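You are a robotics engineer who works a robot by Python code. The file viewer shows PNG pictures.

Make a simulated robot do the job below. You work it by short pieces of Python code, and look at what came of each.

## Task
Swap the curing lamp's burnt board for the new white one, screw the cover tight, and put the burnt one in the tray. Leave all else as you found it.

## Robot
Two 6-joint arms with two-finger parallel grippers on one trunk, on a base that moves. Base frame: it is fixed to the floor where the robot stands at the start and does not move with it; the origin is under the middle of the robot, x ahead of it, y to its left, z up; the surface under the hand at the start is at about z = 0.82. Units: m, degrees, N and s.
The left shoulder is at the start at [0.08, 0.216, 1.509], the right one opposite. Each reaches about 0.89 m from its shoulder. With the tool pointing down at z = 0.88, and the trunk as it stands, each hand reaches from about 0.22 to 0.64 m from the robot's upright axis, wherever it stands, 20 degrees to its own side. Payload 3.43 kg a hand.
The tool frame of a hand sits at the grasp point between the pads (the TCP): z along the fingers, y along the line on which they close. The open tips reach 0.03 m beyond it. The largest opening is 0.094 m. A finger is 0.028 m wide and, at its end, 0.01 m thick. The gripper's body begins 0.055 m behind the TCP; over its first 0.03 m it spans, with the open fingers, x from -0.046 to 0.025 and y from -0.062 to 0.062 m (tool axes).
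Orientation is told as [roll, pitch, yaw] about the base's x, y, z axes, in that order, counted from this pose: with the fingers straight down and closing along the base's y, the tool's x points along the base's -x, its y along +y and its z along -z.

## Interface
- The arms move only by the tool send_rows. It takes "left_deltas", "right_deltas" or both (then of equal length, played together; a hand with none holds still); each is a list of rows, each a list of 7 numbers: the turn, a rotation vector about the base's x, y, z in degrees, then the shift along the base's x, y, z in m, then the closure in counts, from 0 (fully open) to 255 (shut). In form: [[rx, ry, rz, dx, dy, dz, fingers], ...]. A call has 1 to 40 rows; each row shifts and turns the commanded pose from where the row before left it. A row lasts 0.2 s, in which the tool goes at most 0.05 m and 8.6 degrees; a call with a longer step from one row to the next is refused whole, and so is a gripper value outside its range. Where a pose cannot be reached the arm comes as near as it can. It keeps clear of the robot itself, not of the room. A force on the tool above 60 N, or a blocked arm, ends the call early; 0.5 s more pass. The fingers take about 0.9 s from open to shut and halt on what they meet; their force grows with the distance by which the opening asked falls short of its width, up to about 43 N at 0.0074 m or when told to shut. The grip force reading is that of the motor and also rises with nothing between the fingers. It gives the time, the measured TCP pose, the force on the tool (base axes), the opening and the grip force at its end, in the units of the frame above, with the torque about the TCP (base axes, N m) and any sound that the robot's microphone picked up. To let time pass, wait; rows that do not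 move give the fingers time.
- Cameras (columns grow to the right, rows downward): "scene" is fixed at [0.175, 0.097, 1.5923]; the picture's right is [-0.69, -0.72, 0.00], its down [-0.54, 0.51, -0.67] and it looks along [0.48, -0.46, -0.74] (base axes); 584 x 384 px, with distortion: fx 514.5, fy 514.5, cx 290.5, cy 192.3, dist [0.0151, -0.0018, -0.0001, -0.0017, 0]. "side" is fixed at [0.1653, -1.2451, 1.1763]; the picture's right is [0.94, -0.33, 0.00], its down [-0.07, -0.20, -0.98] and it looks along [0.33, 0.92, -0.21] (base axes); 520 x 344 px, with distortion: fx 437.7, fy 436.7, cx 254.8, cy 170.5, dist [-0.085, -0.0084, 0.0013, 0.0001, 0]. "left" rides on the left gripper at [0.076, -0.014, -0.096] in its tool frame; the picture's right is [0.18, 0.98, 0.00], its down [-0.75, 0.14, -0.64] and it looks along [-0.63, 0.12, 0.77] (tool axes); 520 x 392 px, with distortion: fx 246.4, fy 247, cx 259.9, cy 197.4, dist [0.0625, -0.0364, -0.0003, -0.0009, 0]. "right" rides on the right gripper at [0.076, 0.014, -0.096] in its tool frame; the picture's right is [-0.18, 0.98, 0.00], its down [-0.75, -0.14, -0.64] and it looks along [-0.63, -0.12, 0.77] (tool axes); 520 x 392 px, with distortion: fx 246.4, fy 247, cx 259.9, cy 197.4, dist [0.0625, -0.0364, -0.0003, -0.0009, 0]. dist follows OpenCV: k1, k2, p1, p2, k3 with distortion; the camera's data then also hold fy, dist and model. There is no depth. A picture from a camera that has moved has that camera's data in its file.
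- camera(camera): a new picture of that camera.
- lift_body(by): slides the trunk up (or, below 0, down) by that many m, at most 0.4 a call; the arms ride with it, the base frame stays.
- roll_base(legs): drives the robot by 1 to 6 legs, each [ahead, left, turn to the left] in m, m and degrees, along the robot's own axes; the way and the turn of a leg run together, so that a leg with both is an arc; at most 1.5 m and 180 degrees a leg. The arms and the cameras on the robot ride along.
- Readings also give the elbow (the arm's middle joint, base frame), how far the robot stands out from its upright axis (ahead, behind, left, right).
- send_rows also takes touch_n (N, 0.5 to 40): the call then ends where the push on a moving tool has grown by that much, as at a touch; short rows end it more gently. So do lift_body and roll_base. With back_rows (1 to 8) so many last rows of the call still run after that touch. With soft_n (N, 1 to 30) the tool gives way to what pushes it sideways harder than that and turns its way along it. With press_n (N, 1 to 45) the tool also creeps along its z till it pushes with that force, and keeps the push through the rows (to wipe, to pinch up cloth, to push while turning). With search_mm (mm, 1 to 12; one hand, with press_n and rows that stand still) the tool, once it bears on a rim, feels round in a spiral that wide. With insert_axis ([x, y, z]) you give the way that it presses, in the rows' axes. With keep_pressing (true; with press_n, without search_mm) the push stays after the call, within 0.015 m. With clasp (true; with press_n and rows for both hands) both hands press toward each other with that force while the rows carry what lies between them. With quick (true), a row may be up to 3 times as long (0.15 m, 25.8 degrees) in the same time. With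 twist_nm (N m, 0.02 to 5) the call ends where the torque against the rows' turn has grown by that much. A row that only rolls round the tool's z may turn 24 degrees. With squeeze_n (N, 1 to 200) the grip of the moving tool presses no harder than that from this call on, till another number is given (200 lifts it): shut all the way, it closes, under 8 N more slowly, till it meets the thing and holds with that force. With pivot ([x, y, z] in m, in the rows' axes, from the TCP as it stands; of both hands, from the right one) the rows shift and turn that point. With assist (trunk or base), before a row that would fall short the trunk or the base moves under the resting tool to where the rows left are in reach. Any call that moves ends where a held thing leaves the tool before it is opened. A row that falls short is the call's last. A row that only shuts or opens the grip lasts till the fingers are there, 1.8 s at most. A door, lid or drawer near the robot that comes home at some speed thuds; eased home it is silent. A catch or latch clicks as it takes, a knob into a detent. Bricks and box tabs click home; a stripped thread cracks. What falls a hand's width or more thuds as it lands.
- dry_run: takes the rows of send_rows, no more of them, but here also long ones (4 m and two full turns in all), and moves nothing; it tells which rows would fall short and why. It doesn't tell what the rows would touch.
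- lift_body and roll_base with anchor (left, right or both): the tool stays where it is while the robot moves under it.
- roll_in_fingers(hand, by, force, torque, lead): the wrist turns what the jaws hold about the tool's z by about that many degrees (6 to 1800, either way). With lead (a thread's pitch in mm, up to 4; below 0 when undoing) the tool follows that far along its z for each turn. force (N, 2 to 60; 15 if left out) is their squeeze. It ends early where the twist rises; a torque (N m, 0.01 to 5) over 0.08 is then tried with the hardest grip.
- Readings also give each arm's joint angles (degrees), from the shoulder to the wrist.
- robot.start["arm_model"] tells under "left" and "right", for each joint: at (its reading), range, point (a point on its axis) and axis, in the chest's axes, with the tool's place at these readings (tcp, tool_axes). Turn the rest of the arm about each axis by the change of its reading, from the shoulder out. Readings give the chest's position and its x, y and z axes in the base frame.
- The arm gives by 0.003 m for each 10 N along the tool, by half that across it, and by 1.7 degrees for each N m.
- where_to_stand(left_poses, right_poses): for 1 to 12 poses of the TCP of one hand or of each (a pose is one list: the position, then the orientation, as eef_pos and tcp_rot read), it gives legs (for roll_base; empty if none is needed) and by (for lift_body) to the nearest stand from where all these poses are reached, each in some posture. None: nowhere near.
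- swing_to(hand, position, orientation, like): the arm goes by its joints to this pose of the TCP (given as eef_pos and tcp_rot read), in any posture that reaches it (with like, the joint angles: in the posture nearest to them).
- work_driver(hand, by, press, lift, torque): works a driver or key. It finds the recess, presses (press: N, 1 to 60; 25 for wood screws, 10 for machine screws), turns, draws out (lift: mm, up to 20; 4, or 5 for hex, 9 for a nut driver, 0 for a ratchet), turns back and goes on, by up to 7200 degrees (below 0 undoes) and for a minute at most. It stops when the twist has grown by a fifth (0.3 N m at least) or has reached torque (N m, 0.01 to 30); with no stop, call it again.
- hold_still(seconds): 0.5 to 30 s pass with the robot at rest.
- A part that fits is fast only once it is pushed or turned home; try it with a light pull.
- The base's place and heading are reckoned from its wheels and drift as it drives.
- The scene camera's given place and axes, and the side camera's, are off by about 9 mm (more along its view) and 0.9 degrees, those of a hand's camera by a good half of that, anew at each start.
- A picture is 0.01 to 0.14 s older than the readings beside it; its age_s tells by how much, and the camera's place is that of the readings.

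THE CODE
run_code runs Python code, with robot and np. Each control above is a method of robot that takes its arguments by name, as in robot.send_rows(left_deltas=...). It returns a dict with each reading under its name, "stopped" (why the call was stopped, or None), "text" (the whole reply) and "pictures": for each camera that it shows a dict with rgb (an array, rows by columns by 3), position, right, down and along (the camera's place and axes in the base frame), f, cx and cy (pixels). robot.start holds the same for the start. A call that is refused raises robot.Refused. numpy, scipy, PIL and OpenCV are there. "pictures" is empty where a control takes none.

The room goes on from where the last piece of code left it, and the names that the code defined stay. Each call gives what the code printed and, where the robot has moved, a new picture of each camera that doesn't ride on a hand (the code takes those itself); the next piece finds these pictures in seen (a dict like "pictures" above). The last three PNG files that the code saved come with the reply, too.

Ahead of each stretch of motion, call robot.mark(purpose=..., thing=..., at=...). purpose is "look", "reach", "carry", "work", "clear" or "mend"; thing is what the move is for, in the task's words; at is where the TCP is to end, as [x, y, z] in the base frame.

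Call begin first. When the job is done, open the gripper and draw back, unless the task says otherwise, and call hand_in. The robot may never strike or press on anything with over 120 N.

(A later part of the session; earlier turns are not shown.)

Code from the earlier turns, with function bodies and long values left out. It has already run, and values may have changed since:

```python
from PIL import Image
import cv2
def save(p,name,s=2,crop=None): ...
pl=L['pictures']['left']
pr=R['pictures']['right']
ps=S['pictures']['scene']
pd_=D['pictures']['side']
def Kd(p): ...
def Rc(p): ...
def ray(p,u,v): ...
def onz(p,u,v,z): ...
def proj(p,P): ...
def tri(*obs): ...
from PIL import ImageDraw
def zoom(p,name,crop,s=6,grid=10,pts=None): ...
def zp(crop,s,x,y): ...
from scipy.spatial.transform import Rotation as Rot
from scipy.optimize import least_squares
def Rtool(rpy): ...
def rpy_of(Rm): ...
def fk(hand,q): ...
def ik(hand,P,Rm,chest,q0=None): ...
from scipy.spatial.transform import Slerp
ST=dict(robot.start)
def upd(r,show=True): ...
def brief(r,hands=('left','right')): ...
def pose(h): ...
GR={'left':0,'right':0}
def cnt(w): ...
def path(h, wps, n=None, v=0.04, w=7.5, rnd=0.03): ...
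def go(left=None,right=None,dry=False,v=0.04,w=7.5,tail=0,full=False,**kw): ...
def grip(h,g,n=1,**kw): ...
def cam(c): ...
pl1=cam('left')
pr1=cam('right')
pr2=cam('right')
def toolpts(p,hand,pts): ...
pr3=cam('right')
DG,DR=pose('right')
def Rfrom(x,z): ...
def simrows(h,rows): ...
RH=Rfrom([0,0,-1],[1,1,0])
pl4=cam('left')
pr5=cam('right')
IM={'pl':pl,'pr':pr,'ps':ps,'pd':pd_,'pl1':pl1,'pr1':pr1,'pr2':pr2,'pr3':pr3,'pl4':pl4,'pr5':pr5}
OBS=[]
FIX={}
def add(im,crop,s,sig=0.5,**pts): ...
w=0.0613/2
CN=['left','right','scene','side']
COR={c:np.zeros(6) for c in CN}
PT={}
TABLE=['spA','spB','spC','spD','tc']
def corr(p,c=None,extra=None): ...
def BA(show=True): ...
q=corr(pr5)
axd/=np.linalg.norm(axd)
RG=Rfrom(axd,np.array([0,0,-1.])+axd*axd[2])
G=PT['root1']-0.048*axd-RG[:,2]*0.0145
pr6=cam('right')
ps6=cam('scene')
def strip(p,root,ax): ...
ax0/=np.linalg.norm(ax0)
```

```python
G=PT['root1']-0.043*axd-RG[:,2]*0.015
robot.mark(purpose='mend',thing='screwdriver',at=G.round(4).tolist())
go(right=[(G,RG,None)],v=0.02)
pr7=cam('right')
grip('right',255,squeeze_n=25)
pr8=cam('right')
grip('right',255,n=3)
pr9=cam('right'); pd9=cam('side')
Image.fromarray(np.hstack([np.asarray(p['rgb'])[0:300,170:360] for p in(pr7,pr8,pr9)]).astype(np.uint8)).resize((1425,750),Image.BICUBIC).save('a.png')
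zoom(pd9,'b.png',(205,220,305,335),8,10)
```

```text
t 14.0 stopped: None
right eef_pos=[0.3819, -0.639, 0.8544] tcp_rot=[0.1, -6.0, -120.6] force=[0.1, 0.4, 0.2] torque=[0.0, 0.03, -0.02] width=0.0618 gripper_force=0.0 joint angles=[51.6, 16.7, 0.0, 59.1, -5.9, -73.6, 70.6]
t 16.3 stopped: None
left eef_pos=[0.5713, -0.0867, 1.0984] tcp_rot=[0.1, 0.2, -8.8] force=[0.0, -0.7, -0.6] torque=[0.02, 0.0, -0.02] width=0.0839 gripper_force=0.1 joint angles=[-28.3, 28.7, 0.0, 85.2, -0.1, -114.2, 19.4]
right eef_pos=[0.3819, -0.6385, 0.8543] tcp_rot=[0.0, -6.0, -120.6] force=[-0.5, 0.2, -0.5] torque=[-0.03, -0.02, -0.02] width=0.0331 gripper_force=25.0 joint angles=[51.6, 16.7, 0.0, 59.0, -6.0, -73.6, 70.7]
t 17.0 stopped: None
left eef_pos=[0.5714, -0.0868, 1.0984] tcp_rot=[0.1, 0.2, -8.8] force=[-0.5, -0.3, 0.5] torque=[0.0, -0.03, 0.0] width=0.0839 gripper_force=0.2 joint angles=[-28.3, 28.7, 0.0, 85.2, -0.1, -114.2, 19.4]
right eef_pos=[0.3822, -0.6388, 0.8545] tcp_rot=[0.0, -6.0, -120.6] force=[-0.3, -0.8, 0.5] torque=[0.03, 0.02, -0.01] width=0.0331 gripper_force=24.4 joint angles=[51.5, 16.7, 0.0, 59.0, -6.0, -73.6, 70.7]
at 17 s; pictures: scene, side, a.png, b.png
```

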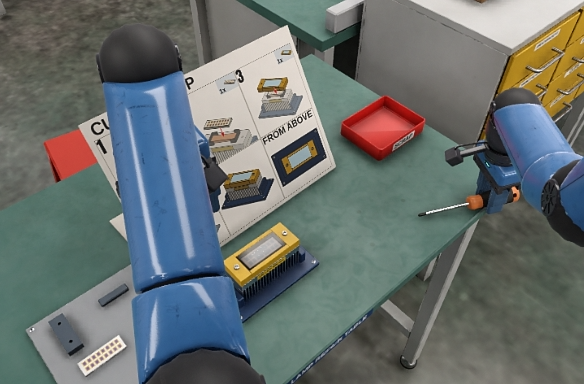

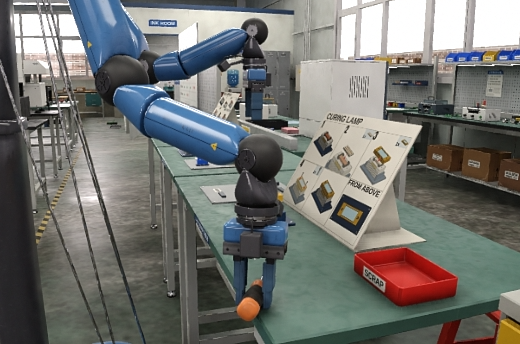

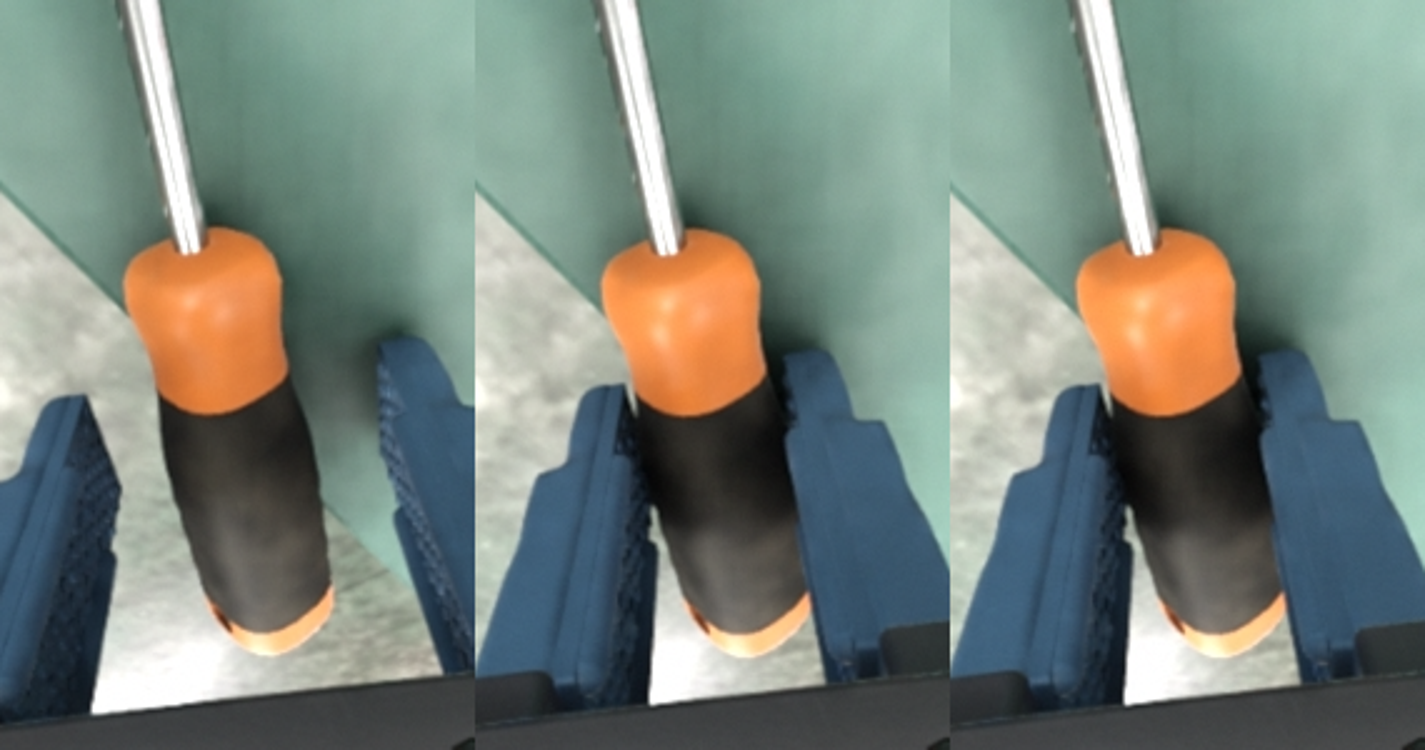

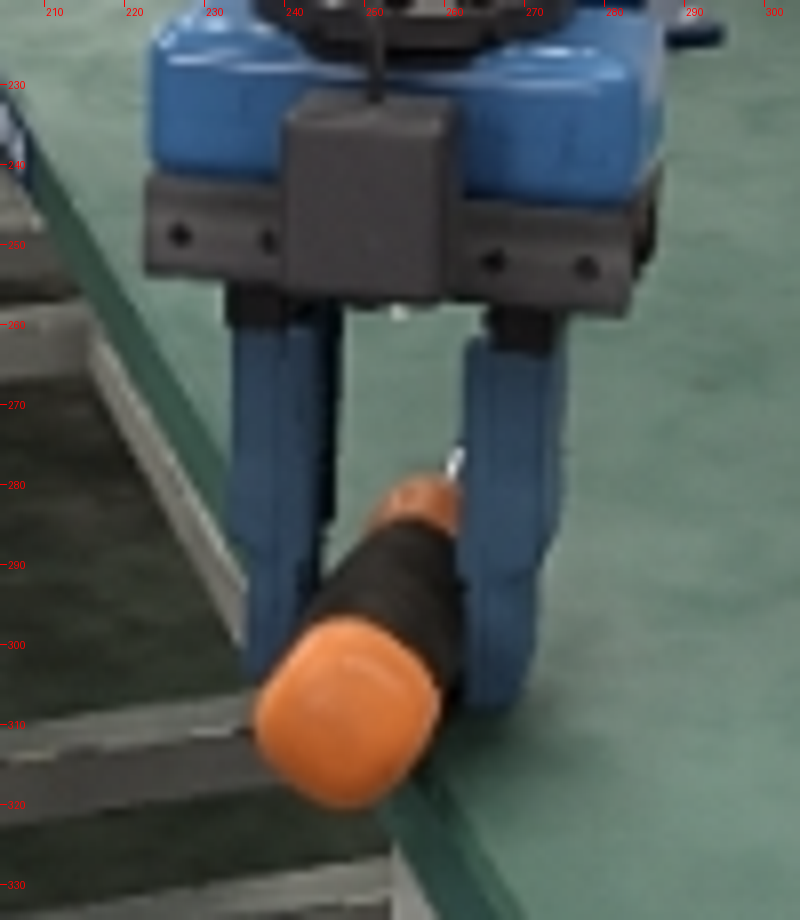

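```python
G2,RG2=pose('right'); GR['left']=cnt(0.0839)
robot.mark(purpose='carry',thing='screwdriver',at=[0.551,-0.178,1.07])
go(right=[(G2+[0.003,0,0.015],None,None),(G2+[0.04,0.02,0.04],None,None)],v=0.012)
pr10=cam('right'); pd10=cam('side')
Image.fromarray(np.hstack([np.asarray(p['rgb'])[0:300,170:360] for p in(pr9,pr10)]).astype(np.uint8)).resize((950,750),Image.BICUBIC).save('a.png')
```

```text
t 18.9 stopped: None
right eef_pos=[0.4207, -0.6184, 0.8934] tcp_rot=[0.0, -6.0, -120.6] force=[-0.1, -0.2, -0.7] torque=[0.01, 0.0, 0.0] width=0.0331 gripper_force=24.6 joint angles=[46.0, 16.5, 0.0, 66.9, -6.0, -81.8, 75.4]
at 19 s; pictures: scene, side, a.png
```

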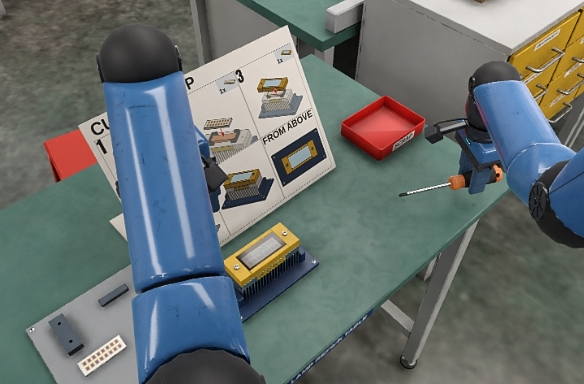

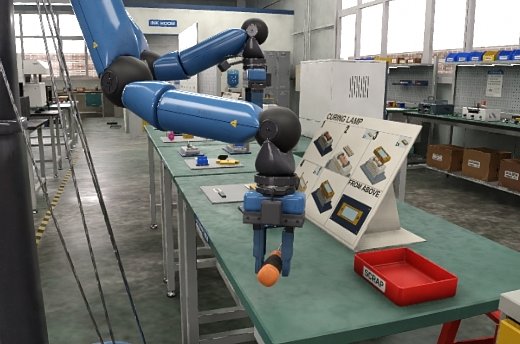

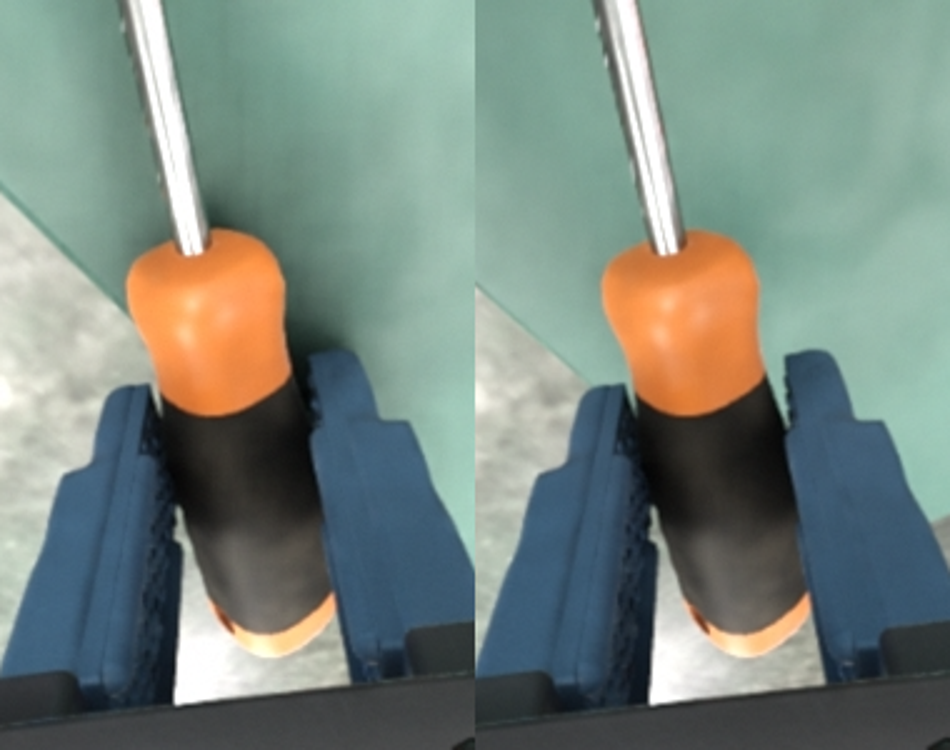

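```python
H=np.array([0.487,-0.285,1.115]); RL=Rtool([0,0,10])
print(ik('left',H,RL,np.array(ST['chest position'])))
PH=H+np.array([0,0,-0.047])-RH[:,2]*0.015
PH0=PH+RL[:,0]*0.045+[0,0,-0.006]
P_,R_=pose('right'); mid=Slerp([0,1],Rot.from_matrix([R_,RH]))
wr=[((0.44,-0.50,1.0),mid(0.45).as_matrix(),None),(PH0,RH,None)]
sim=simrows('right',path('right',wr,w=6.5))
for P,Rm,q,e in sim[::3]+sim[-1:]: print(P.round(3),(P+Rm@[.146,0,.015]).round(3),(P+Rm@[-.057,0,.015]).round(3),q,e)
n=len(sim); a=dict(right_deltas=path('right',wr,n,w=6.5),left_deltas=path('left',[(H,RL,cnt(0.056))],n,w=6.5))
t=robot.dry_run(**a)['text']; print(t)
if 'every row is in reach' in t and max(s[3] for s in sim)<1:
    robot.mark(purpose='carry',thing='screwdriver',at=PH.round(4).tolist())
    go(right=wr,left=[(H,RL,cnt(0.056))],w=6.5)
    pl11=cam('left');pr11=cam('right'); pd11=cam('side'); ps11=cam('scene')
    ax=toolpts(pd11,'right',[[.146,0,.015],[.043,0,.015],[-.057,0,.015]])
    lf=toolpts(pd11,'left',[[x,y,.03] for x in(.014,-.014) for y in (.028,-.028)])
    zoom(pl11,'a.png',(100,0,460,300),3,20,proj(corr(pl11),np.r_[ax,lf]))
    zoom(pd11,'b.png',(180,50,300,220),6,10,proj(corr(pd11),np.r_[ax,lf]))
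    zoom(pr11,'c.png',(0,0,520,392),2,20,proj(corr(pr11),np.r_[ax,lf]))
```

```text
(array([ -50.2,   39.8,    0. ,   68.8,    0. , -108.5,   60.2]), 0.0)
[ 0.421 -0.614  0.897] [ 0.491 -0.488  0.867] [ 0.394 -0.665  0.889] [ 45.9  14.5   0.   70.2  -5.5 -81.   73.4] 0.0
[ 0.426 -0.586  0.923] [ 0.47  -0.451  0.884] [ 0.412 -0.643  0.918] [ 44.6   3.4   0.   87.8  -1.8 -74.7  61.3] 0.0
[ 0.431 -0.556  0.95 ] [ 0.45  -0.42   0.898] [ 0.432 -0.615  0.951] [ 44.6  -5.9   0.   99.6   5.7 -64.8  45.9] 0.0
[ 0.436 -0.526  0.976] [ 0.432 -0.397  0.908] [ 0.45  -0.582  0.987] [ 46.3 -13.1   0.  106.3  19.1 -55.2  24.9] 0.0
[ 0.439 -0.495  1.001] [ 0.419 -0.379  0.913] [ 0.464 -0.544  1.023] [ 49.4 -18.    0.  108.9  39.2 -50.4  -3.1] 0.0
[ 0.438 -0.455  1.014] [ 0.409 -0.359  0.907] [ 0.469 -0.494  1.047] [ 52.6 -21.3   0.  107.6  61.4 -52.9 -34.2] 0.0
[ 0.437 -0.415  1.027] [ 0.407 -0.342  0.903] [ 0.468 -0.44   1.07 ] [ 54.7 -22.    0.  104.4  76.7 -62.6 -59. ] 0.0
[ 0.435 -0.375  1.04 ] [ 0.413 -0.326  0.903] [ 0.463 -0.386  1.09 ] [ 54.1 -20.8   0.  100.9  85.  -74.2 -76.9] 0.0
[ 0.433 -0.334  1.052] [ 0.428 -0.309  0.908] [ 0.453 -0.333  1.108] [ 50.5 -18.5   0.   98.1  88.8 -84.5 -90.6] 0.0
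[ 0.432 -0.303  1.062] [ 0.443 -0.293  0.916] [ 0.443 -0.293  1.119] [ 46.  -16.5   0.   96.9  89.8 -91.  -99.5] 0.0
[ 0.432 -0.303  1.062] [ 0.443 -0.293  0.916] [ 0.443 -0.293  1.119] [ 46.  -16.5   0.   96.9  89.8 -91.  -99.5] 0.0
right hand would fall short: row 11, 12, 13, 14, 15, 16, 17, 18, 19, 20, 21, 22, 23, 24, 25, 26, 27, 28 (row 11: the arm would meet the robot's body; short by 0.011 m and 5.0 degrees; the last pose is in reach with the trunk moved by -0.25 m; with assist the robot looks for a place from which the rows are in reach)
at 19 s; pictures: scene, side
```

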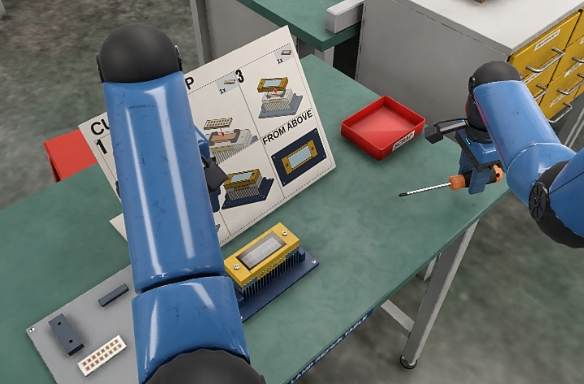

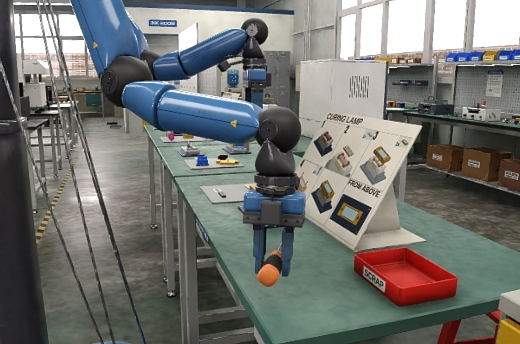

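```python
H=np.array([0.535,-0.31,1.115]); RL=Rtool([0,0,-80])
print(ik('left',H,RL,np.array(ST['chest position'])))
PH=H+np.array([0,0,-0.047])-RH[:,2]*0.015
PH0=PH-RL[:,0]*0.04+[0,0,-0.006]
wr=[((0.49,-0.51,1.0),mid(0.45).as_matrix(),None),(PH0,RH,None)]
sim=simrows('right',path('right',wr,w=6.5))
for P,Rm,q,e in sim[::3]+sim[-1:]: print(P.round(3),(P+Rm@[.146,0,.015]).round(3),(P+Rm@[-.057,0,.015]).round(3),q,e)
n=len(sim); a=dict(right_deltas=path('right',wr,n,w=6.5)+[[0,0,0,*(PH-PH0),255]],left_deltas=path('left',[(H,RL,cnt(0.056))],n,w=6.5)+[[0,0,0,0,0,0,cnt(0.056)]])
t=robot.dry_run(**a)['text']; print(t)
def look_handover():
    global pl11,pr11,pd11,ps11
    pl11=cam('left');pr11=cam('right'); pd11=cam('side'); ps11=cam('scene')
    ax=toolpts(pd11,'right',[[.146,0,.015],[.043,0,.015],[-.057,0,.015]])
    lf=toolpts(pd11,'left',[[x,y,.03] for x in(.014,-.014) for y in (.028,-.028)])
    zoom(pl11,'a.png',(100,0,460,300),3,20,proj(corr(pl11),np.r_[ax,lf]))
    zoom(pd11,'b.png',(210,50,330,220),6,10,proj(corr(pd11),np.r_[ax,lf]))
    zoom(pr11,'c.png',(100,0,460,300),3,20,proj(corr(pr11),np.r_[ax,lf]))
if 'every row is in reach' in t and max(s[3] for s in sim)<1:
    robot.mark(purpose='carry',thing='screwdriver',at=PH.round(4).tolist())
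    go(right=wr,left=[(H,RL,cnt(0.056))],w=6.5)
    look_handover()
```

```text
(array([-48.3,  50.7,   0. ,  48.1,   0. , -98.8, -31.7]), 0.0)
[ 0.423 -0.614  0.897] [ 0.493 -0.489  0.867] [ 0.396 -0.666  0.889] [ 45.8  14.7   0.   69.8  -5.5 -80.9  73.5] 0.0
[ 0.44  -0.589  0.923] [ 0.484 -0.454  0.884] [ 0.426 -0.646  0.918] [ 43.5   5.3   0.   85.5  -2.1 -74.3  62.5] 0.0
[ 0.457 -0.561  0.95 ] [ 0.476 -0.425  0.898] [ 0.458 -0.62   0.951] [ 42.2  -2.3   0.   95.9   4.4 -64.5  48.6] 0.0
[ 0.475 -0.534  0.976] [ 0.471 -0.404  0.908] [ 0.489 -0.59   0.987] [ 42.1  -7.9   0.  101.5  15.8 -54.4  30.1] 0.0
[ 0.49  -0.506  1.001] [ 0.47  -0.39   0.913] [ 0.515 -0.555  1.023] [ 43.1 -11.2   0.  103.3  34.  -47.5   4.6] 0.0
[ 0.499 -0.476  1.014] [ 0.47  -0.38   0.907] [ 0.53  -0.514  1.047] [ 45.  -12.6   0.  100.8  57.1 -47.3 -27. ] 0.0
[ 0.508 -0.445  1.027] [ 0.478 -0.372  0.903] [ 0.539 -0.47   1.07 ] [ 46.2 -11.4   0.   96.2  75.1 -55.1 -54. ] 0.0
[ 0.516 -0.414  1.04 ] [ 0.495 -0.366  0.903] [ 0.544 -0.426  1.09 ] [ 45.8  -8.1   0.   90.4  85.2 -66.2 -73.8] 0.0
[ 0.525 -0.384  1.052] [ 0.519 -0.358  0.908] [ 0.544 -0.382  1.108] [ 43.5  -3.3   0.   84.5  89.7 -77.7 -89. ] 0.0
[ 0.531 -0.36   1.062] [ 0.542 -0.349  0.916] [ 0.542 -0.349  1.119] [ 40.8   0.9   0.   80.2  90.6 -85.8 -98.8] 0.0
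[ 0.531 -0.36   1.062] [ 0.542 -0.349  0.916] [ 0.542 -0.349  1.119] [ 40.8   0.9   0.   80.2  90.6 -85.8 -98.8] 0.0
every row is in reach
t 24.9 stopped: None
left eef_pos=[0.5319, -0.3099, 1.1148] tcp_rot=[-0.1, 0.0, -80.0] force=[0.1, -0.2, 0.4] torque=[-0.03, 0.0, 0.01] width=0.0576 gripper_force=0.0 joint angles=[-48.4, 50.3, 0.0, 48.9, 0.1, -99.3, -31.6]
right eef_pos=[0.5318, -0.3582, 1.0609] tcp_rot=[-150.9, -89.5, -164.4] force=[-0.2, -0.5, -1.6] torque=[-0.02, 0.0, -0.04] width=0.0331 gripper_force=24.9 joint angles=[40.5, 0.7, 0.0, 80.3, 91.2, -85.4, -99.3]
at 25 s; pictures: scene, side, a.png, b.png, c.png
```

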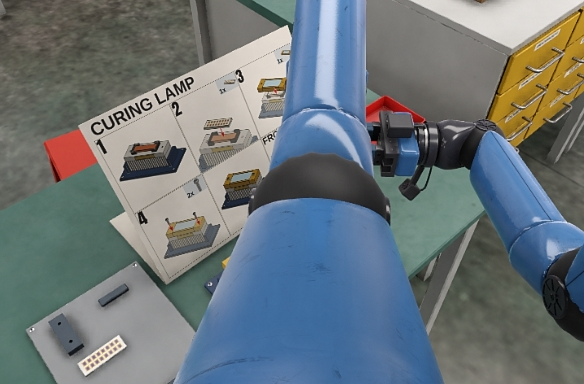

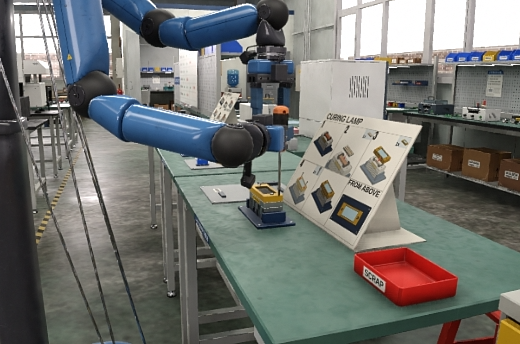

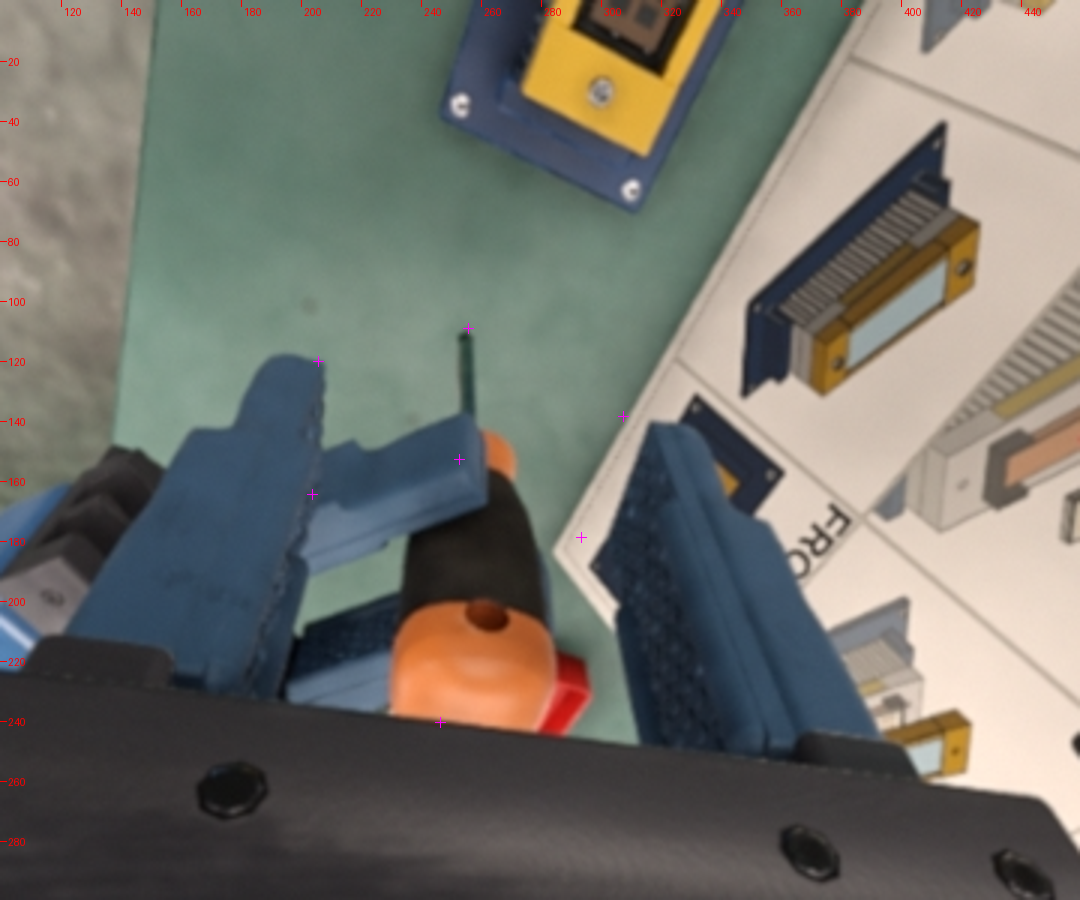

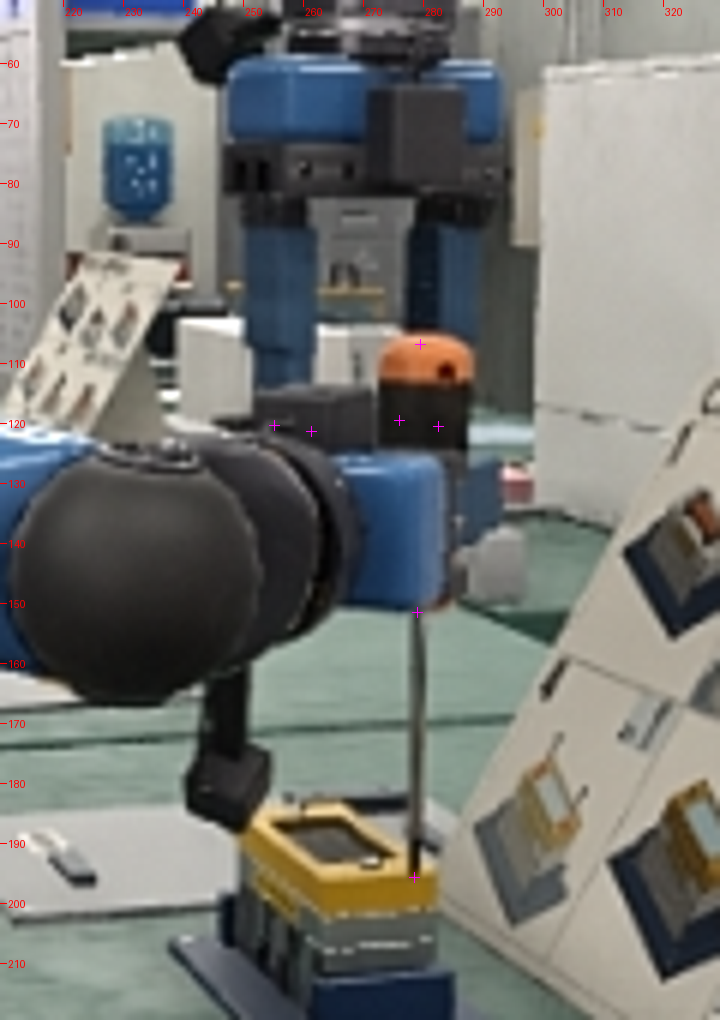

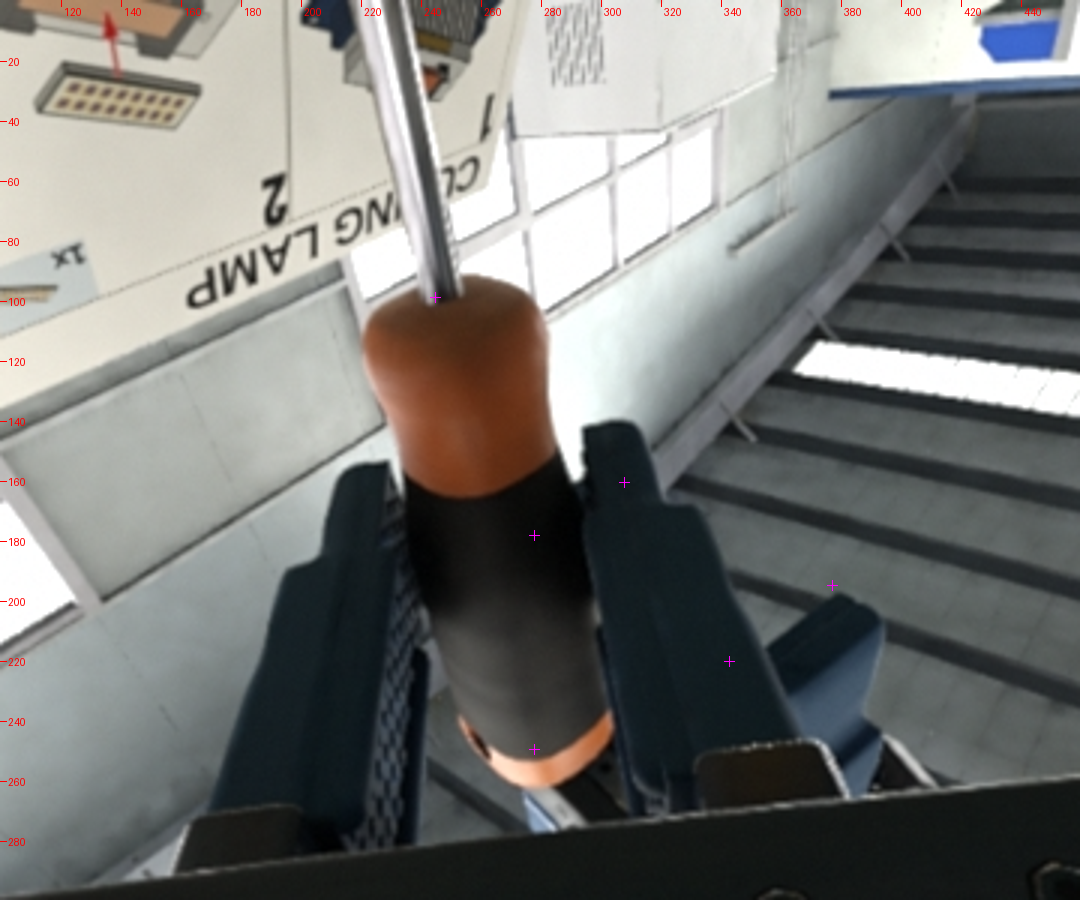

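```python
zoom(pl11,'a.png',(185,100,335,250),7,10)
zoom(pl11,'b.png',(235,0,345,80),10,10)
```

```text
at 25 s; pictures: a.png, b.png
```

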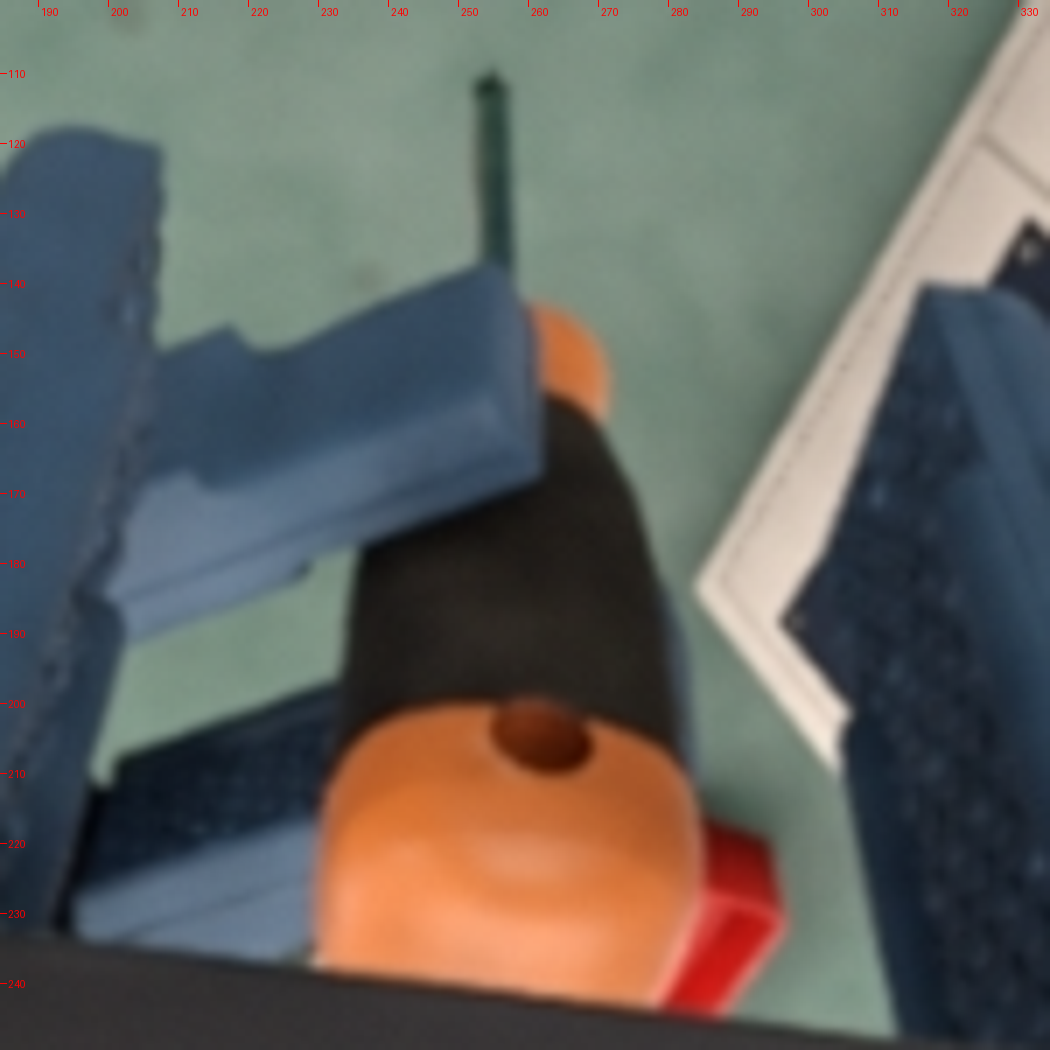

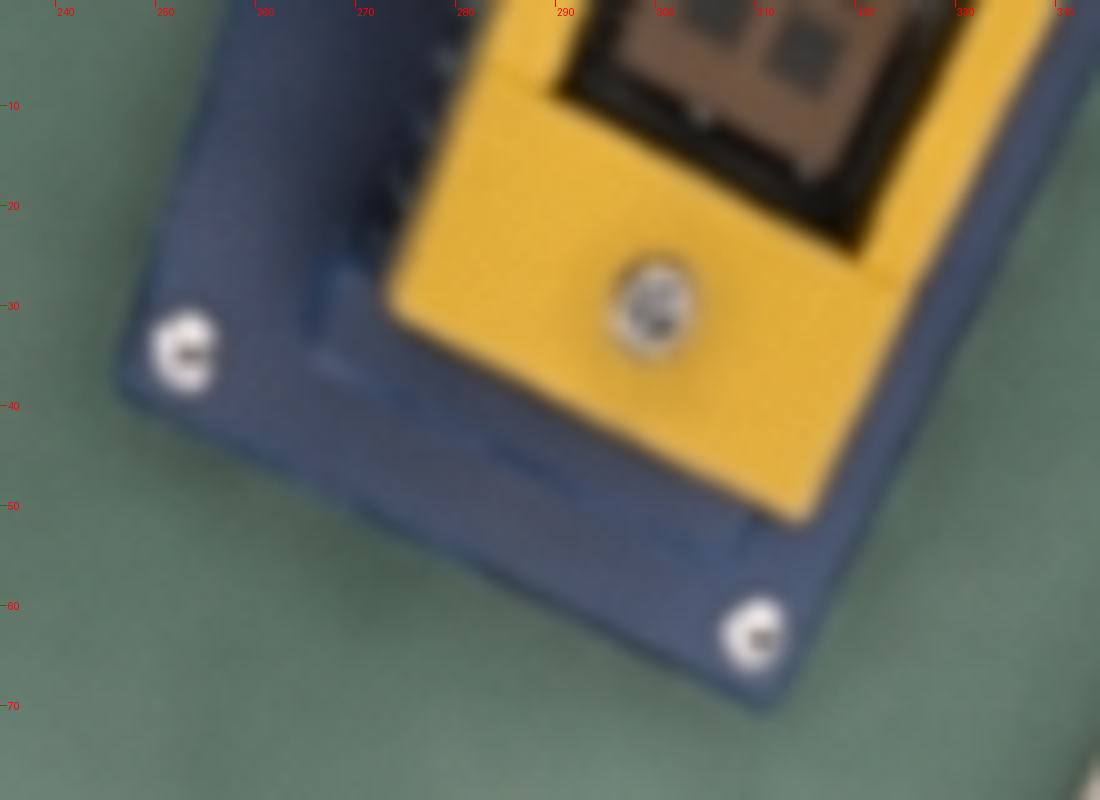

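```python
IM['pl11']=pl11; IM['pr11']=pr11
add('pl11',(235,0),10,sR=(654,307),pNR=(185,351),pFR=(754,634),cNR=(387,311),cFR=(806,528))
add('pl11',(185,100),7,0.7,tip2=(492,72),spB=(368,277),spA=(126,14))
add('pd',(210,50),6,0.7,tip2=(414,878))
add('pr6',(170,0),4,0.8,root1=(315,240))
w=ST['left_width']/2+.001
FIX['g1'],FIX['g2'],FIX['g3']=toolpts(pl11,'left',[[.014,-w,.03],[.014,w,.03],[-.014,w,.03]])
add('pl11',(185,100),7,2,g1=(161,146),g2=(920,284),g3=(778,621))
BA()
PL,RLm=pl11['L']; PR,RRm=pl11['R']
print('tip in R',(PT['tip2']-PR)@RRm,'tip in L',(PT['tip2']-PL)@RLm)
print('axis top in L',(toolpts(pl11,'right',[[-.047,0,.015]])-PL)@RLm)
q=corr(pl11)
for n,xy in[('hole',(542,737)),('l',(318,860)),('r',(703,880))]: print(n,(onz(q,*zp((185,100),7,*xy),PR[2]+0.047)-PL)@RLm)
print(proj(q,[FIX['g1'],FIX['g2'],FIX['g3']]),[zp((185,100),7,*a) for a in[(161,146),(920,284),(778,621)]])
print(RRm.round(4))
```

```text
left [-0.3  2.1  3.4] [-0.47 -0.08 -0.11]
right [-2.4 -3.1  4.1] [0.12 0.21 0.01]
scene [0.8 5.8 4.1] [ 0.08  0.18 -0.26]
side [ 4.  -0.4  2.3] [ 0.14 -0.03 -0.43]
base [-0.0011 -0.0005  0.001 ] table 0.8218 rms 0.4733254487725013
[('pl11', 'g3', array([ 3.1, -7.5])), ('ps', 't2', array([ 0.4, -1.9]))]
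{'blk0': [0.462, -0.4982, 0.8309], 'blk1': [0.4479, -0.5263, 0.8271], 'cFL': [0.588, -0.1498, 0.8963], 'cFR': [0.584, -0.2733, 0.8957], 'cNL': [0.5382, -0.1483, 0.8955], 'cNR': [0.5345, -0.2714, 0.8953], 'h1': [0.6673, 0.0893, 0.8379], 'h2': [0.7068, 0.0876, 0.8387], 'kFL': [0.7358, 0.1237, 0.827], 'kFR': [0.727, -0.06, 0.8298], 'lFL': [0.6243, 0.0917, 0.8314], 'lFR': [0.623, 0.0382, 0.8315], 'lNL': [0.6141, 0.092, 0.8312], 'lNR': [0.613, 0.0385, 0.8315], 'pFL': [0.6062, -0.1311, 0.8297], 'pFR': [0.6002, -0.2937, 0.8306], 'pNL': [0.5224, -0.1278, 0.8305], 'pNR': [0.5165, -0.2911, 0.8308], 'root0': [0.4429, -0.5841, 0.8348], 'root1': [0.4035, -0.6005, 0.8359], 'sL': [0.5629, -0.16, 0.8991], 'sR': [0.5595, -0.2612, 0.8992], 'spA': [0.4726, -0.4004, 0.8218], 'spB': [0.5412, -0.4418, 0.8217], 'spC': [0.5017, -0.5271, 0.8218], 'spD': [0.3987, -0.6196, 0.8218], 't1': [0.6006, -0.6148, 0.8293], 't2': [0.6011, -0.6148, 0.8479], 't3': [0.5986, -0.6855, 0.8481], 't4': [0.598, -0.6862, 0.8291], 'tc': [0.3761, -0.7411, 0.8218], 'tip0': [0.4659, -0.4841, 0.8262], 'tip1': [0.4554, -0.5125, 0.8244], 'tip2': [0.5419, -0.349, 0.9151]}
tip in R [1.45890576e-01 1.16881153e-04 1.25454107e-02] tip in L [-0.04018672  0.00337706  0.19968427]
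axis top in L [[-0.03904973  0.00344963  0.0067814 ]]
hole [-0.01769311  0.00703233  0.00688774]
l [-0.03510686 -0.0089624   0.00691565]
r [-0.03126187  0.02378148  0.0068585 ]
[[204.55693523 121.39660736]
 [312.86749156 140.99212946]
 [298.32298138 180.92529097]] [(207.5, 120.35714285714286), (315.92857142857144, 140.07142857142856), (295.6428571428571, 188.21428571428572)]
[[ 0.0084 -0.7034  0.7108]
 [ 0.0023  0.7108  0.7034]
 [-1.     -0.0042  0.0076]]
at 25 s; pictures: none, as the robot has not moved
```

```python
def align(a,b):
    a=a/np.linalg.norm(a);b=b/np.linalg.norm(b);c=np.cross(a,b);n=np.linalg.norm(c)
    return np.eye(3) if n<1e-9 else Rot.from_rotvec(c/n*np.arctan2(n,a@b)).as_matrix()
topR=np.array([-.047,0,.016]); tipR=np.array([.146,0,.0125])
PL,RLm=pose('left'); PR,RRm=pose('right')
Rn=align(RRm@(tipR-topR),RLm[:,2])@RRm
Pn=PL+RLm[:,2]*0.001-Rn@topR
print(Pn-PR)
go(right=[(Pn,Rn,None)],v=0.02)
pl12=cam('left'); pd12=cam('side')
PL,RLm=pose('left'); PR,RRm=pose('right')
print((PR+RRm@topR-PL)@RLm,(PR+RRm@tipR-PL)@RLm)
off=(PR+RRm@topR-PL)@RLm
if abs(off[0])<.002 and abs(off[1])<.003:
    robot.mark(purpose='reach',thing='screwdriver',at=PL.tolist())
    grip('left',255)
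pl13=cam('left'); pd13=cam('side'); pr13=cam('right')
ax=toolpts(pl13,'left',[[0,0,-.009],[0,0,.091],[0,0,.194],[.0155,0,0.001]])
zoom(pl13,'a.png',(170,60,350,260),5,10,proj(corr(pl13),ax))
zoom(pd13,'b.png',(210,50,330,220),6,10,proj(corr(pd13),ax))
```

```text
[-0.01074865  0.03763284  0.00563942]
t 26.0 stopped: None
right eef_pos=[0.5217, -0.3206, 1.0657] tcp_rot=[-174.2, -89.2, -141.0] force=[0.1, -0.3, -0.7] torque=[0.02, -0.01, -0.04] width=0.0331 gripper_force=25.0 joint angles=[36.5, -4.6, 0.0, 86.7, 92.1, -81.4, -98.3]
[-0.00013423  0.0005295   0.00168141] [-0.00082424  0.00034831  0.19471182]
t 27.2 stopped: None
left eef_pos=[0.5324, -0.3101, 1.1151] tcp_rot=[-0.1, 0.3, -79.8] force=[2.4, -0.5, 1.2] torque=[0.1, 0.04, 0.01] width=0.0311 gripper_force=42.7 joint angles=[-48.4, 50.5, 0.0, 48.6, 0.0, -99.3, -31.5]
right eef_pos=[0.5208, -0.3191, 1.0678] tcp_rot=[180.0, -89.1, -135.1] force=[-2.4, -0.4, -1.0] torque=[-0.09, -0.13, 0.0] width=0.0331 gripper_force=25.1 joint angles=[36.6, -4.6, 0.0, 86.7, 92.1, -81.6, -98.2]
at 27 s; pictures: scene, side, a.png, b.png
```

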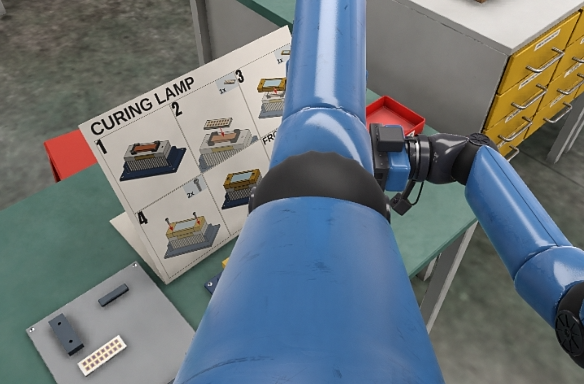

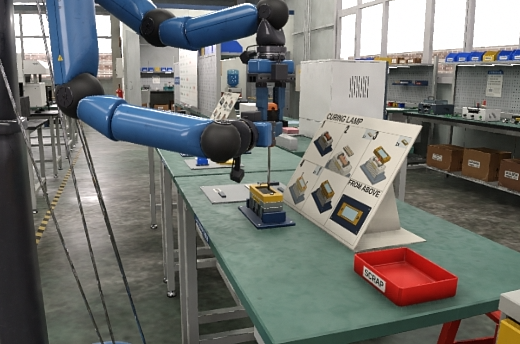

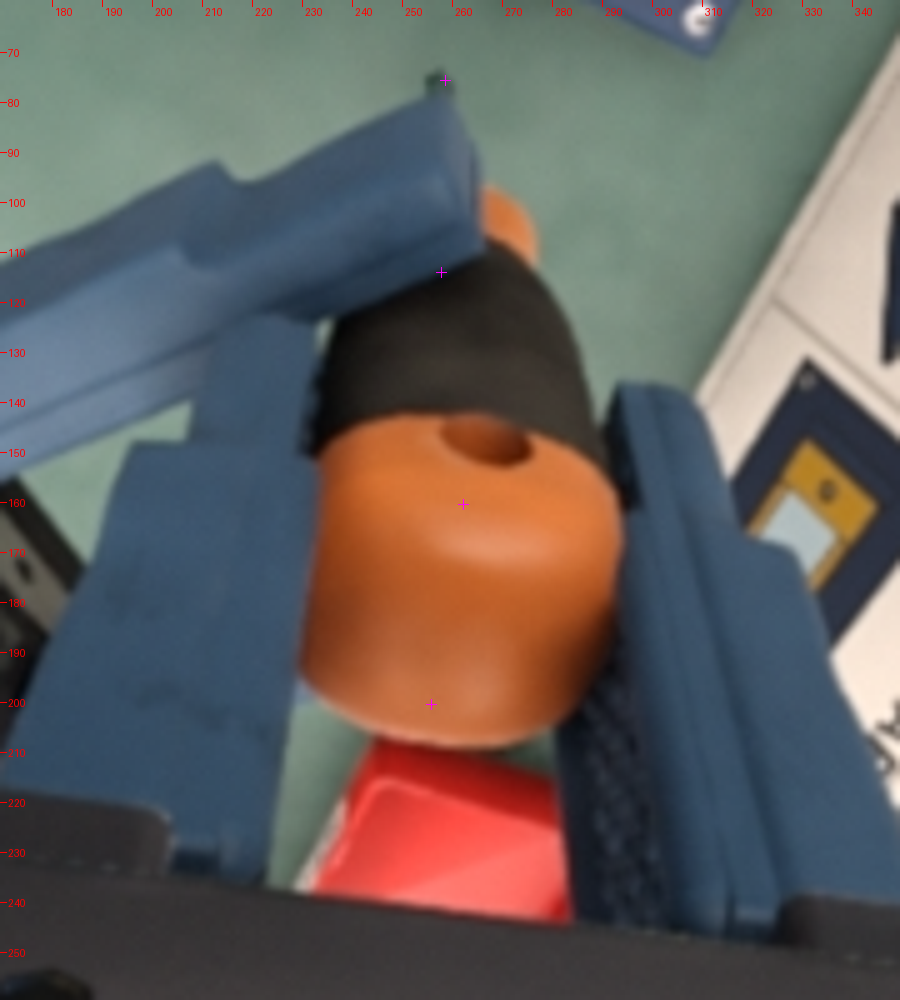

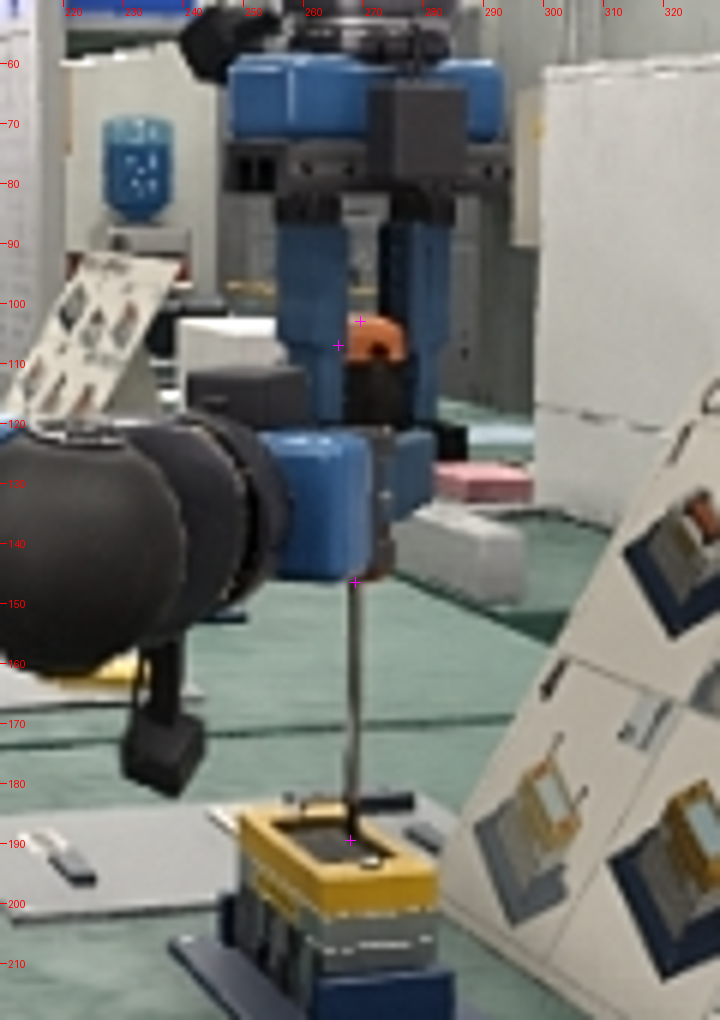

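```python
w=.0165
lf=toolpts(pl13,'left',[[x,y,z] for x in(.014,-.014) for y in (w,-w) for z in(.03,0,-.03)])
rf=toolpts(pl13,'right',[[x,y,z] for x in(.014,-.014) for y in (.0175,-.0175) for z in(.03,)])
bd=toolpts(pl13,'left',[[.025,y,-.055] for y in(-.062,0,.062)])
print(proj(corr(pl13),bd),proj(pl13,bd))
zoom(pl13,'a.png',(170,60,350,260),5,10,proj(corr(pl13),np.r_[lf,rf]))
zoom(pr13,'b.png',(190,70,370,280),5,10,proj(corr(pr13),np.r_[lf,rf]))
```

```text
[[ -5.54797559 214.78444048]
 [270.19030849 246.98162582]
 [488.21263314 274.36633709]] [[  7.62222903 225.54450897]
 [268.50942062 254.47749968]
 [476.90717803 279.84752447]]
at 27 s; pictures: a.png, b.png
```

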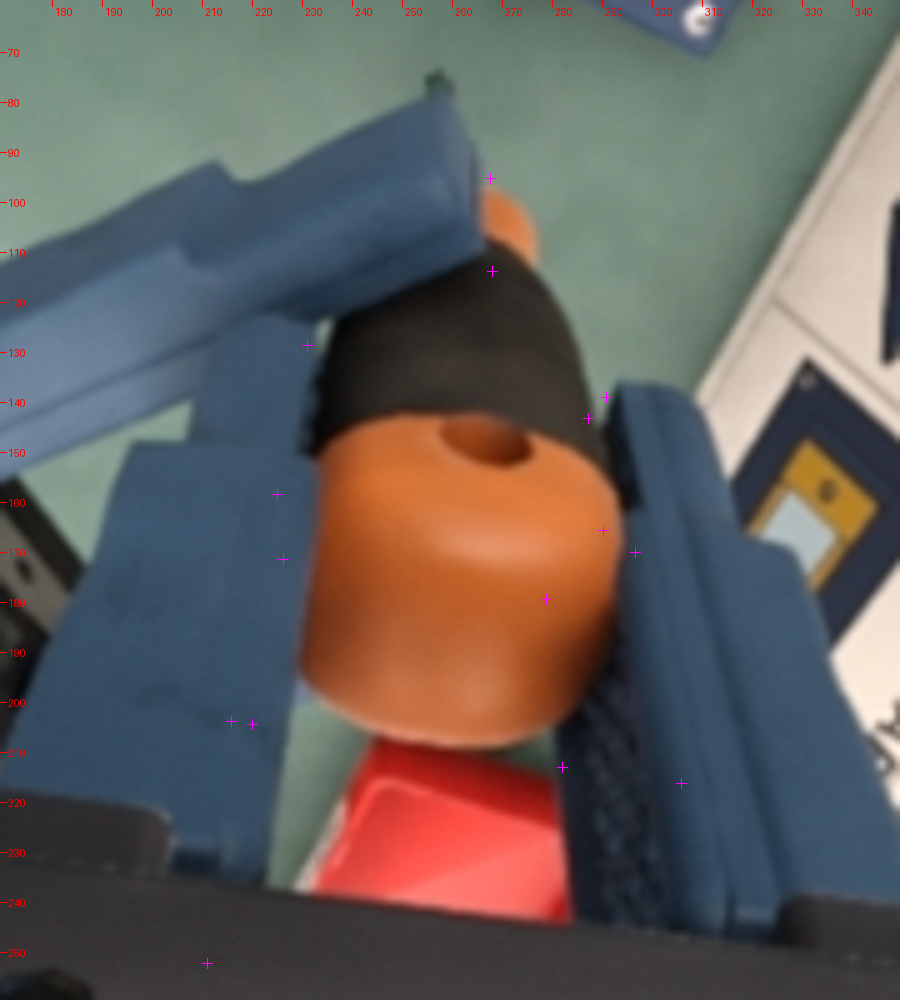

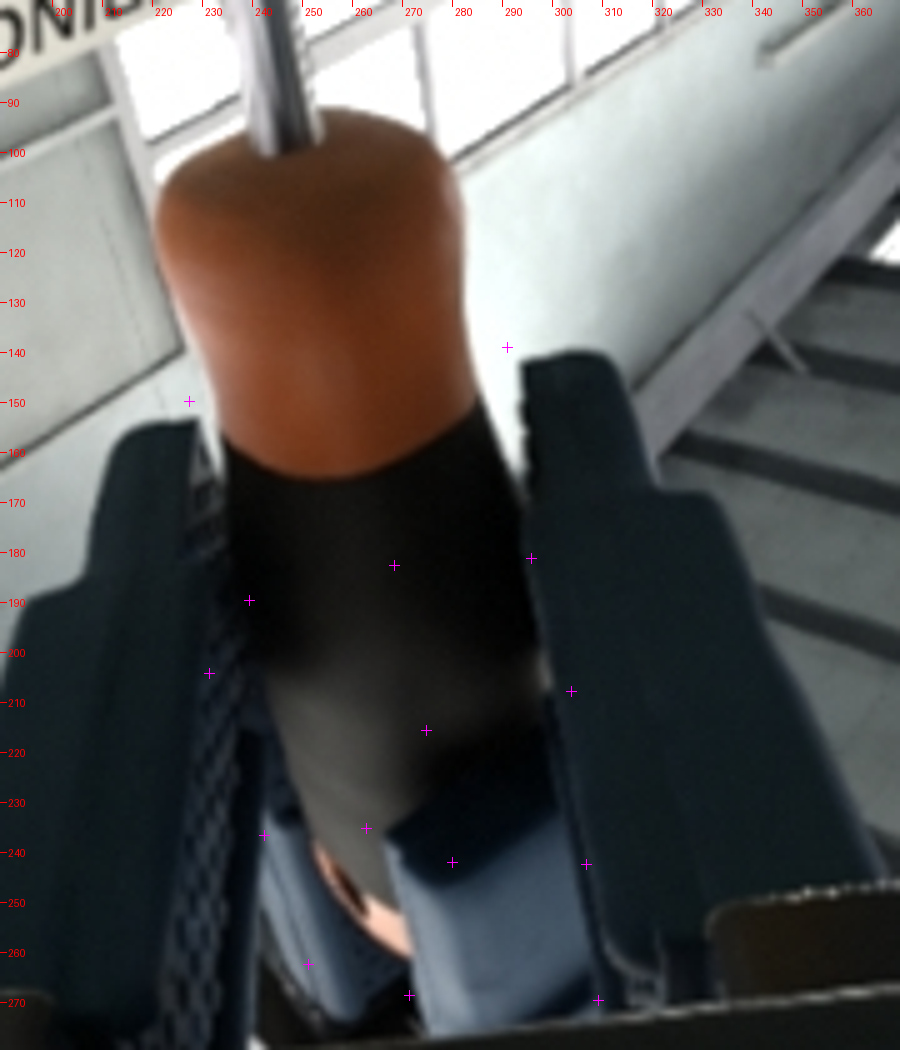

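```python
HAND=dict(L=pose('left'),R=pose('right'))
PR,RRm=pose('right')
RV=Rfrom([0,-.819,-.574],[0,.574,-.819]); PV=np.array([0.553,-0.365,0.965])
robot.mark(purpose='clear',thing='screwdriver',at=PV.tolist())
grip('right',cnt(0.06))
go(right=[(PR-RRm[:,2]*0.055,None,cnt(0.075))],v=0.03)
pl14=cam('left')
zoom(pl14,'a.png',(170,0,350,260),4,10)
```

```text
t 28.3 stopped: None
left eef_pos=[0.5323, -0.3098, 1.1134] tcp_rot=[-0.2, 0.1, -79.9] force=[-0.3, -0.6, 0.0] torque=[0.01, 0.02, 0.0] width=0.0311 gripper_force=42.7 joint angles=[-48.5, 50.3, 0.0, 48.9, 0.0, -99.2, -31.5]
right eef_pos=[0.5216, -0.3211, 1.0662] tcp_rot=[178.7, -89.1, -133.9] force=[-0.3, 0.1, 0.4] torque=[-0.01, 0.02, 0.02] width=0.0601 gripper_force=0.0 joint angles=[36.6, -4.5, 0.0, 86.6, 92.1, -81.6, -98.2]
t 29.8 stopped: None
right eef_pos=[0.4821, -0.358, 1.0657] tcp_rot=[177.3, -89.0, -132.7] force=[-0.1, 0.2, -0.9] torque=[0.0, -0.02, -0.01] width=0.0755 gripper_force=0.1 joint angles=[46.4, -5.4, 0.0, 87.4, 90.7, -91.3, -97.9]
at 30 s; pictures: scene, side, a.png
```

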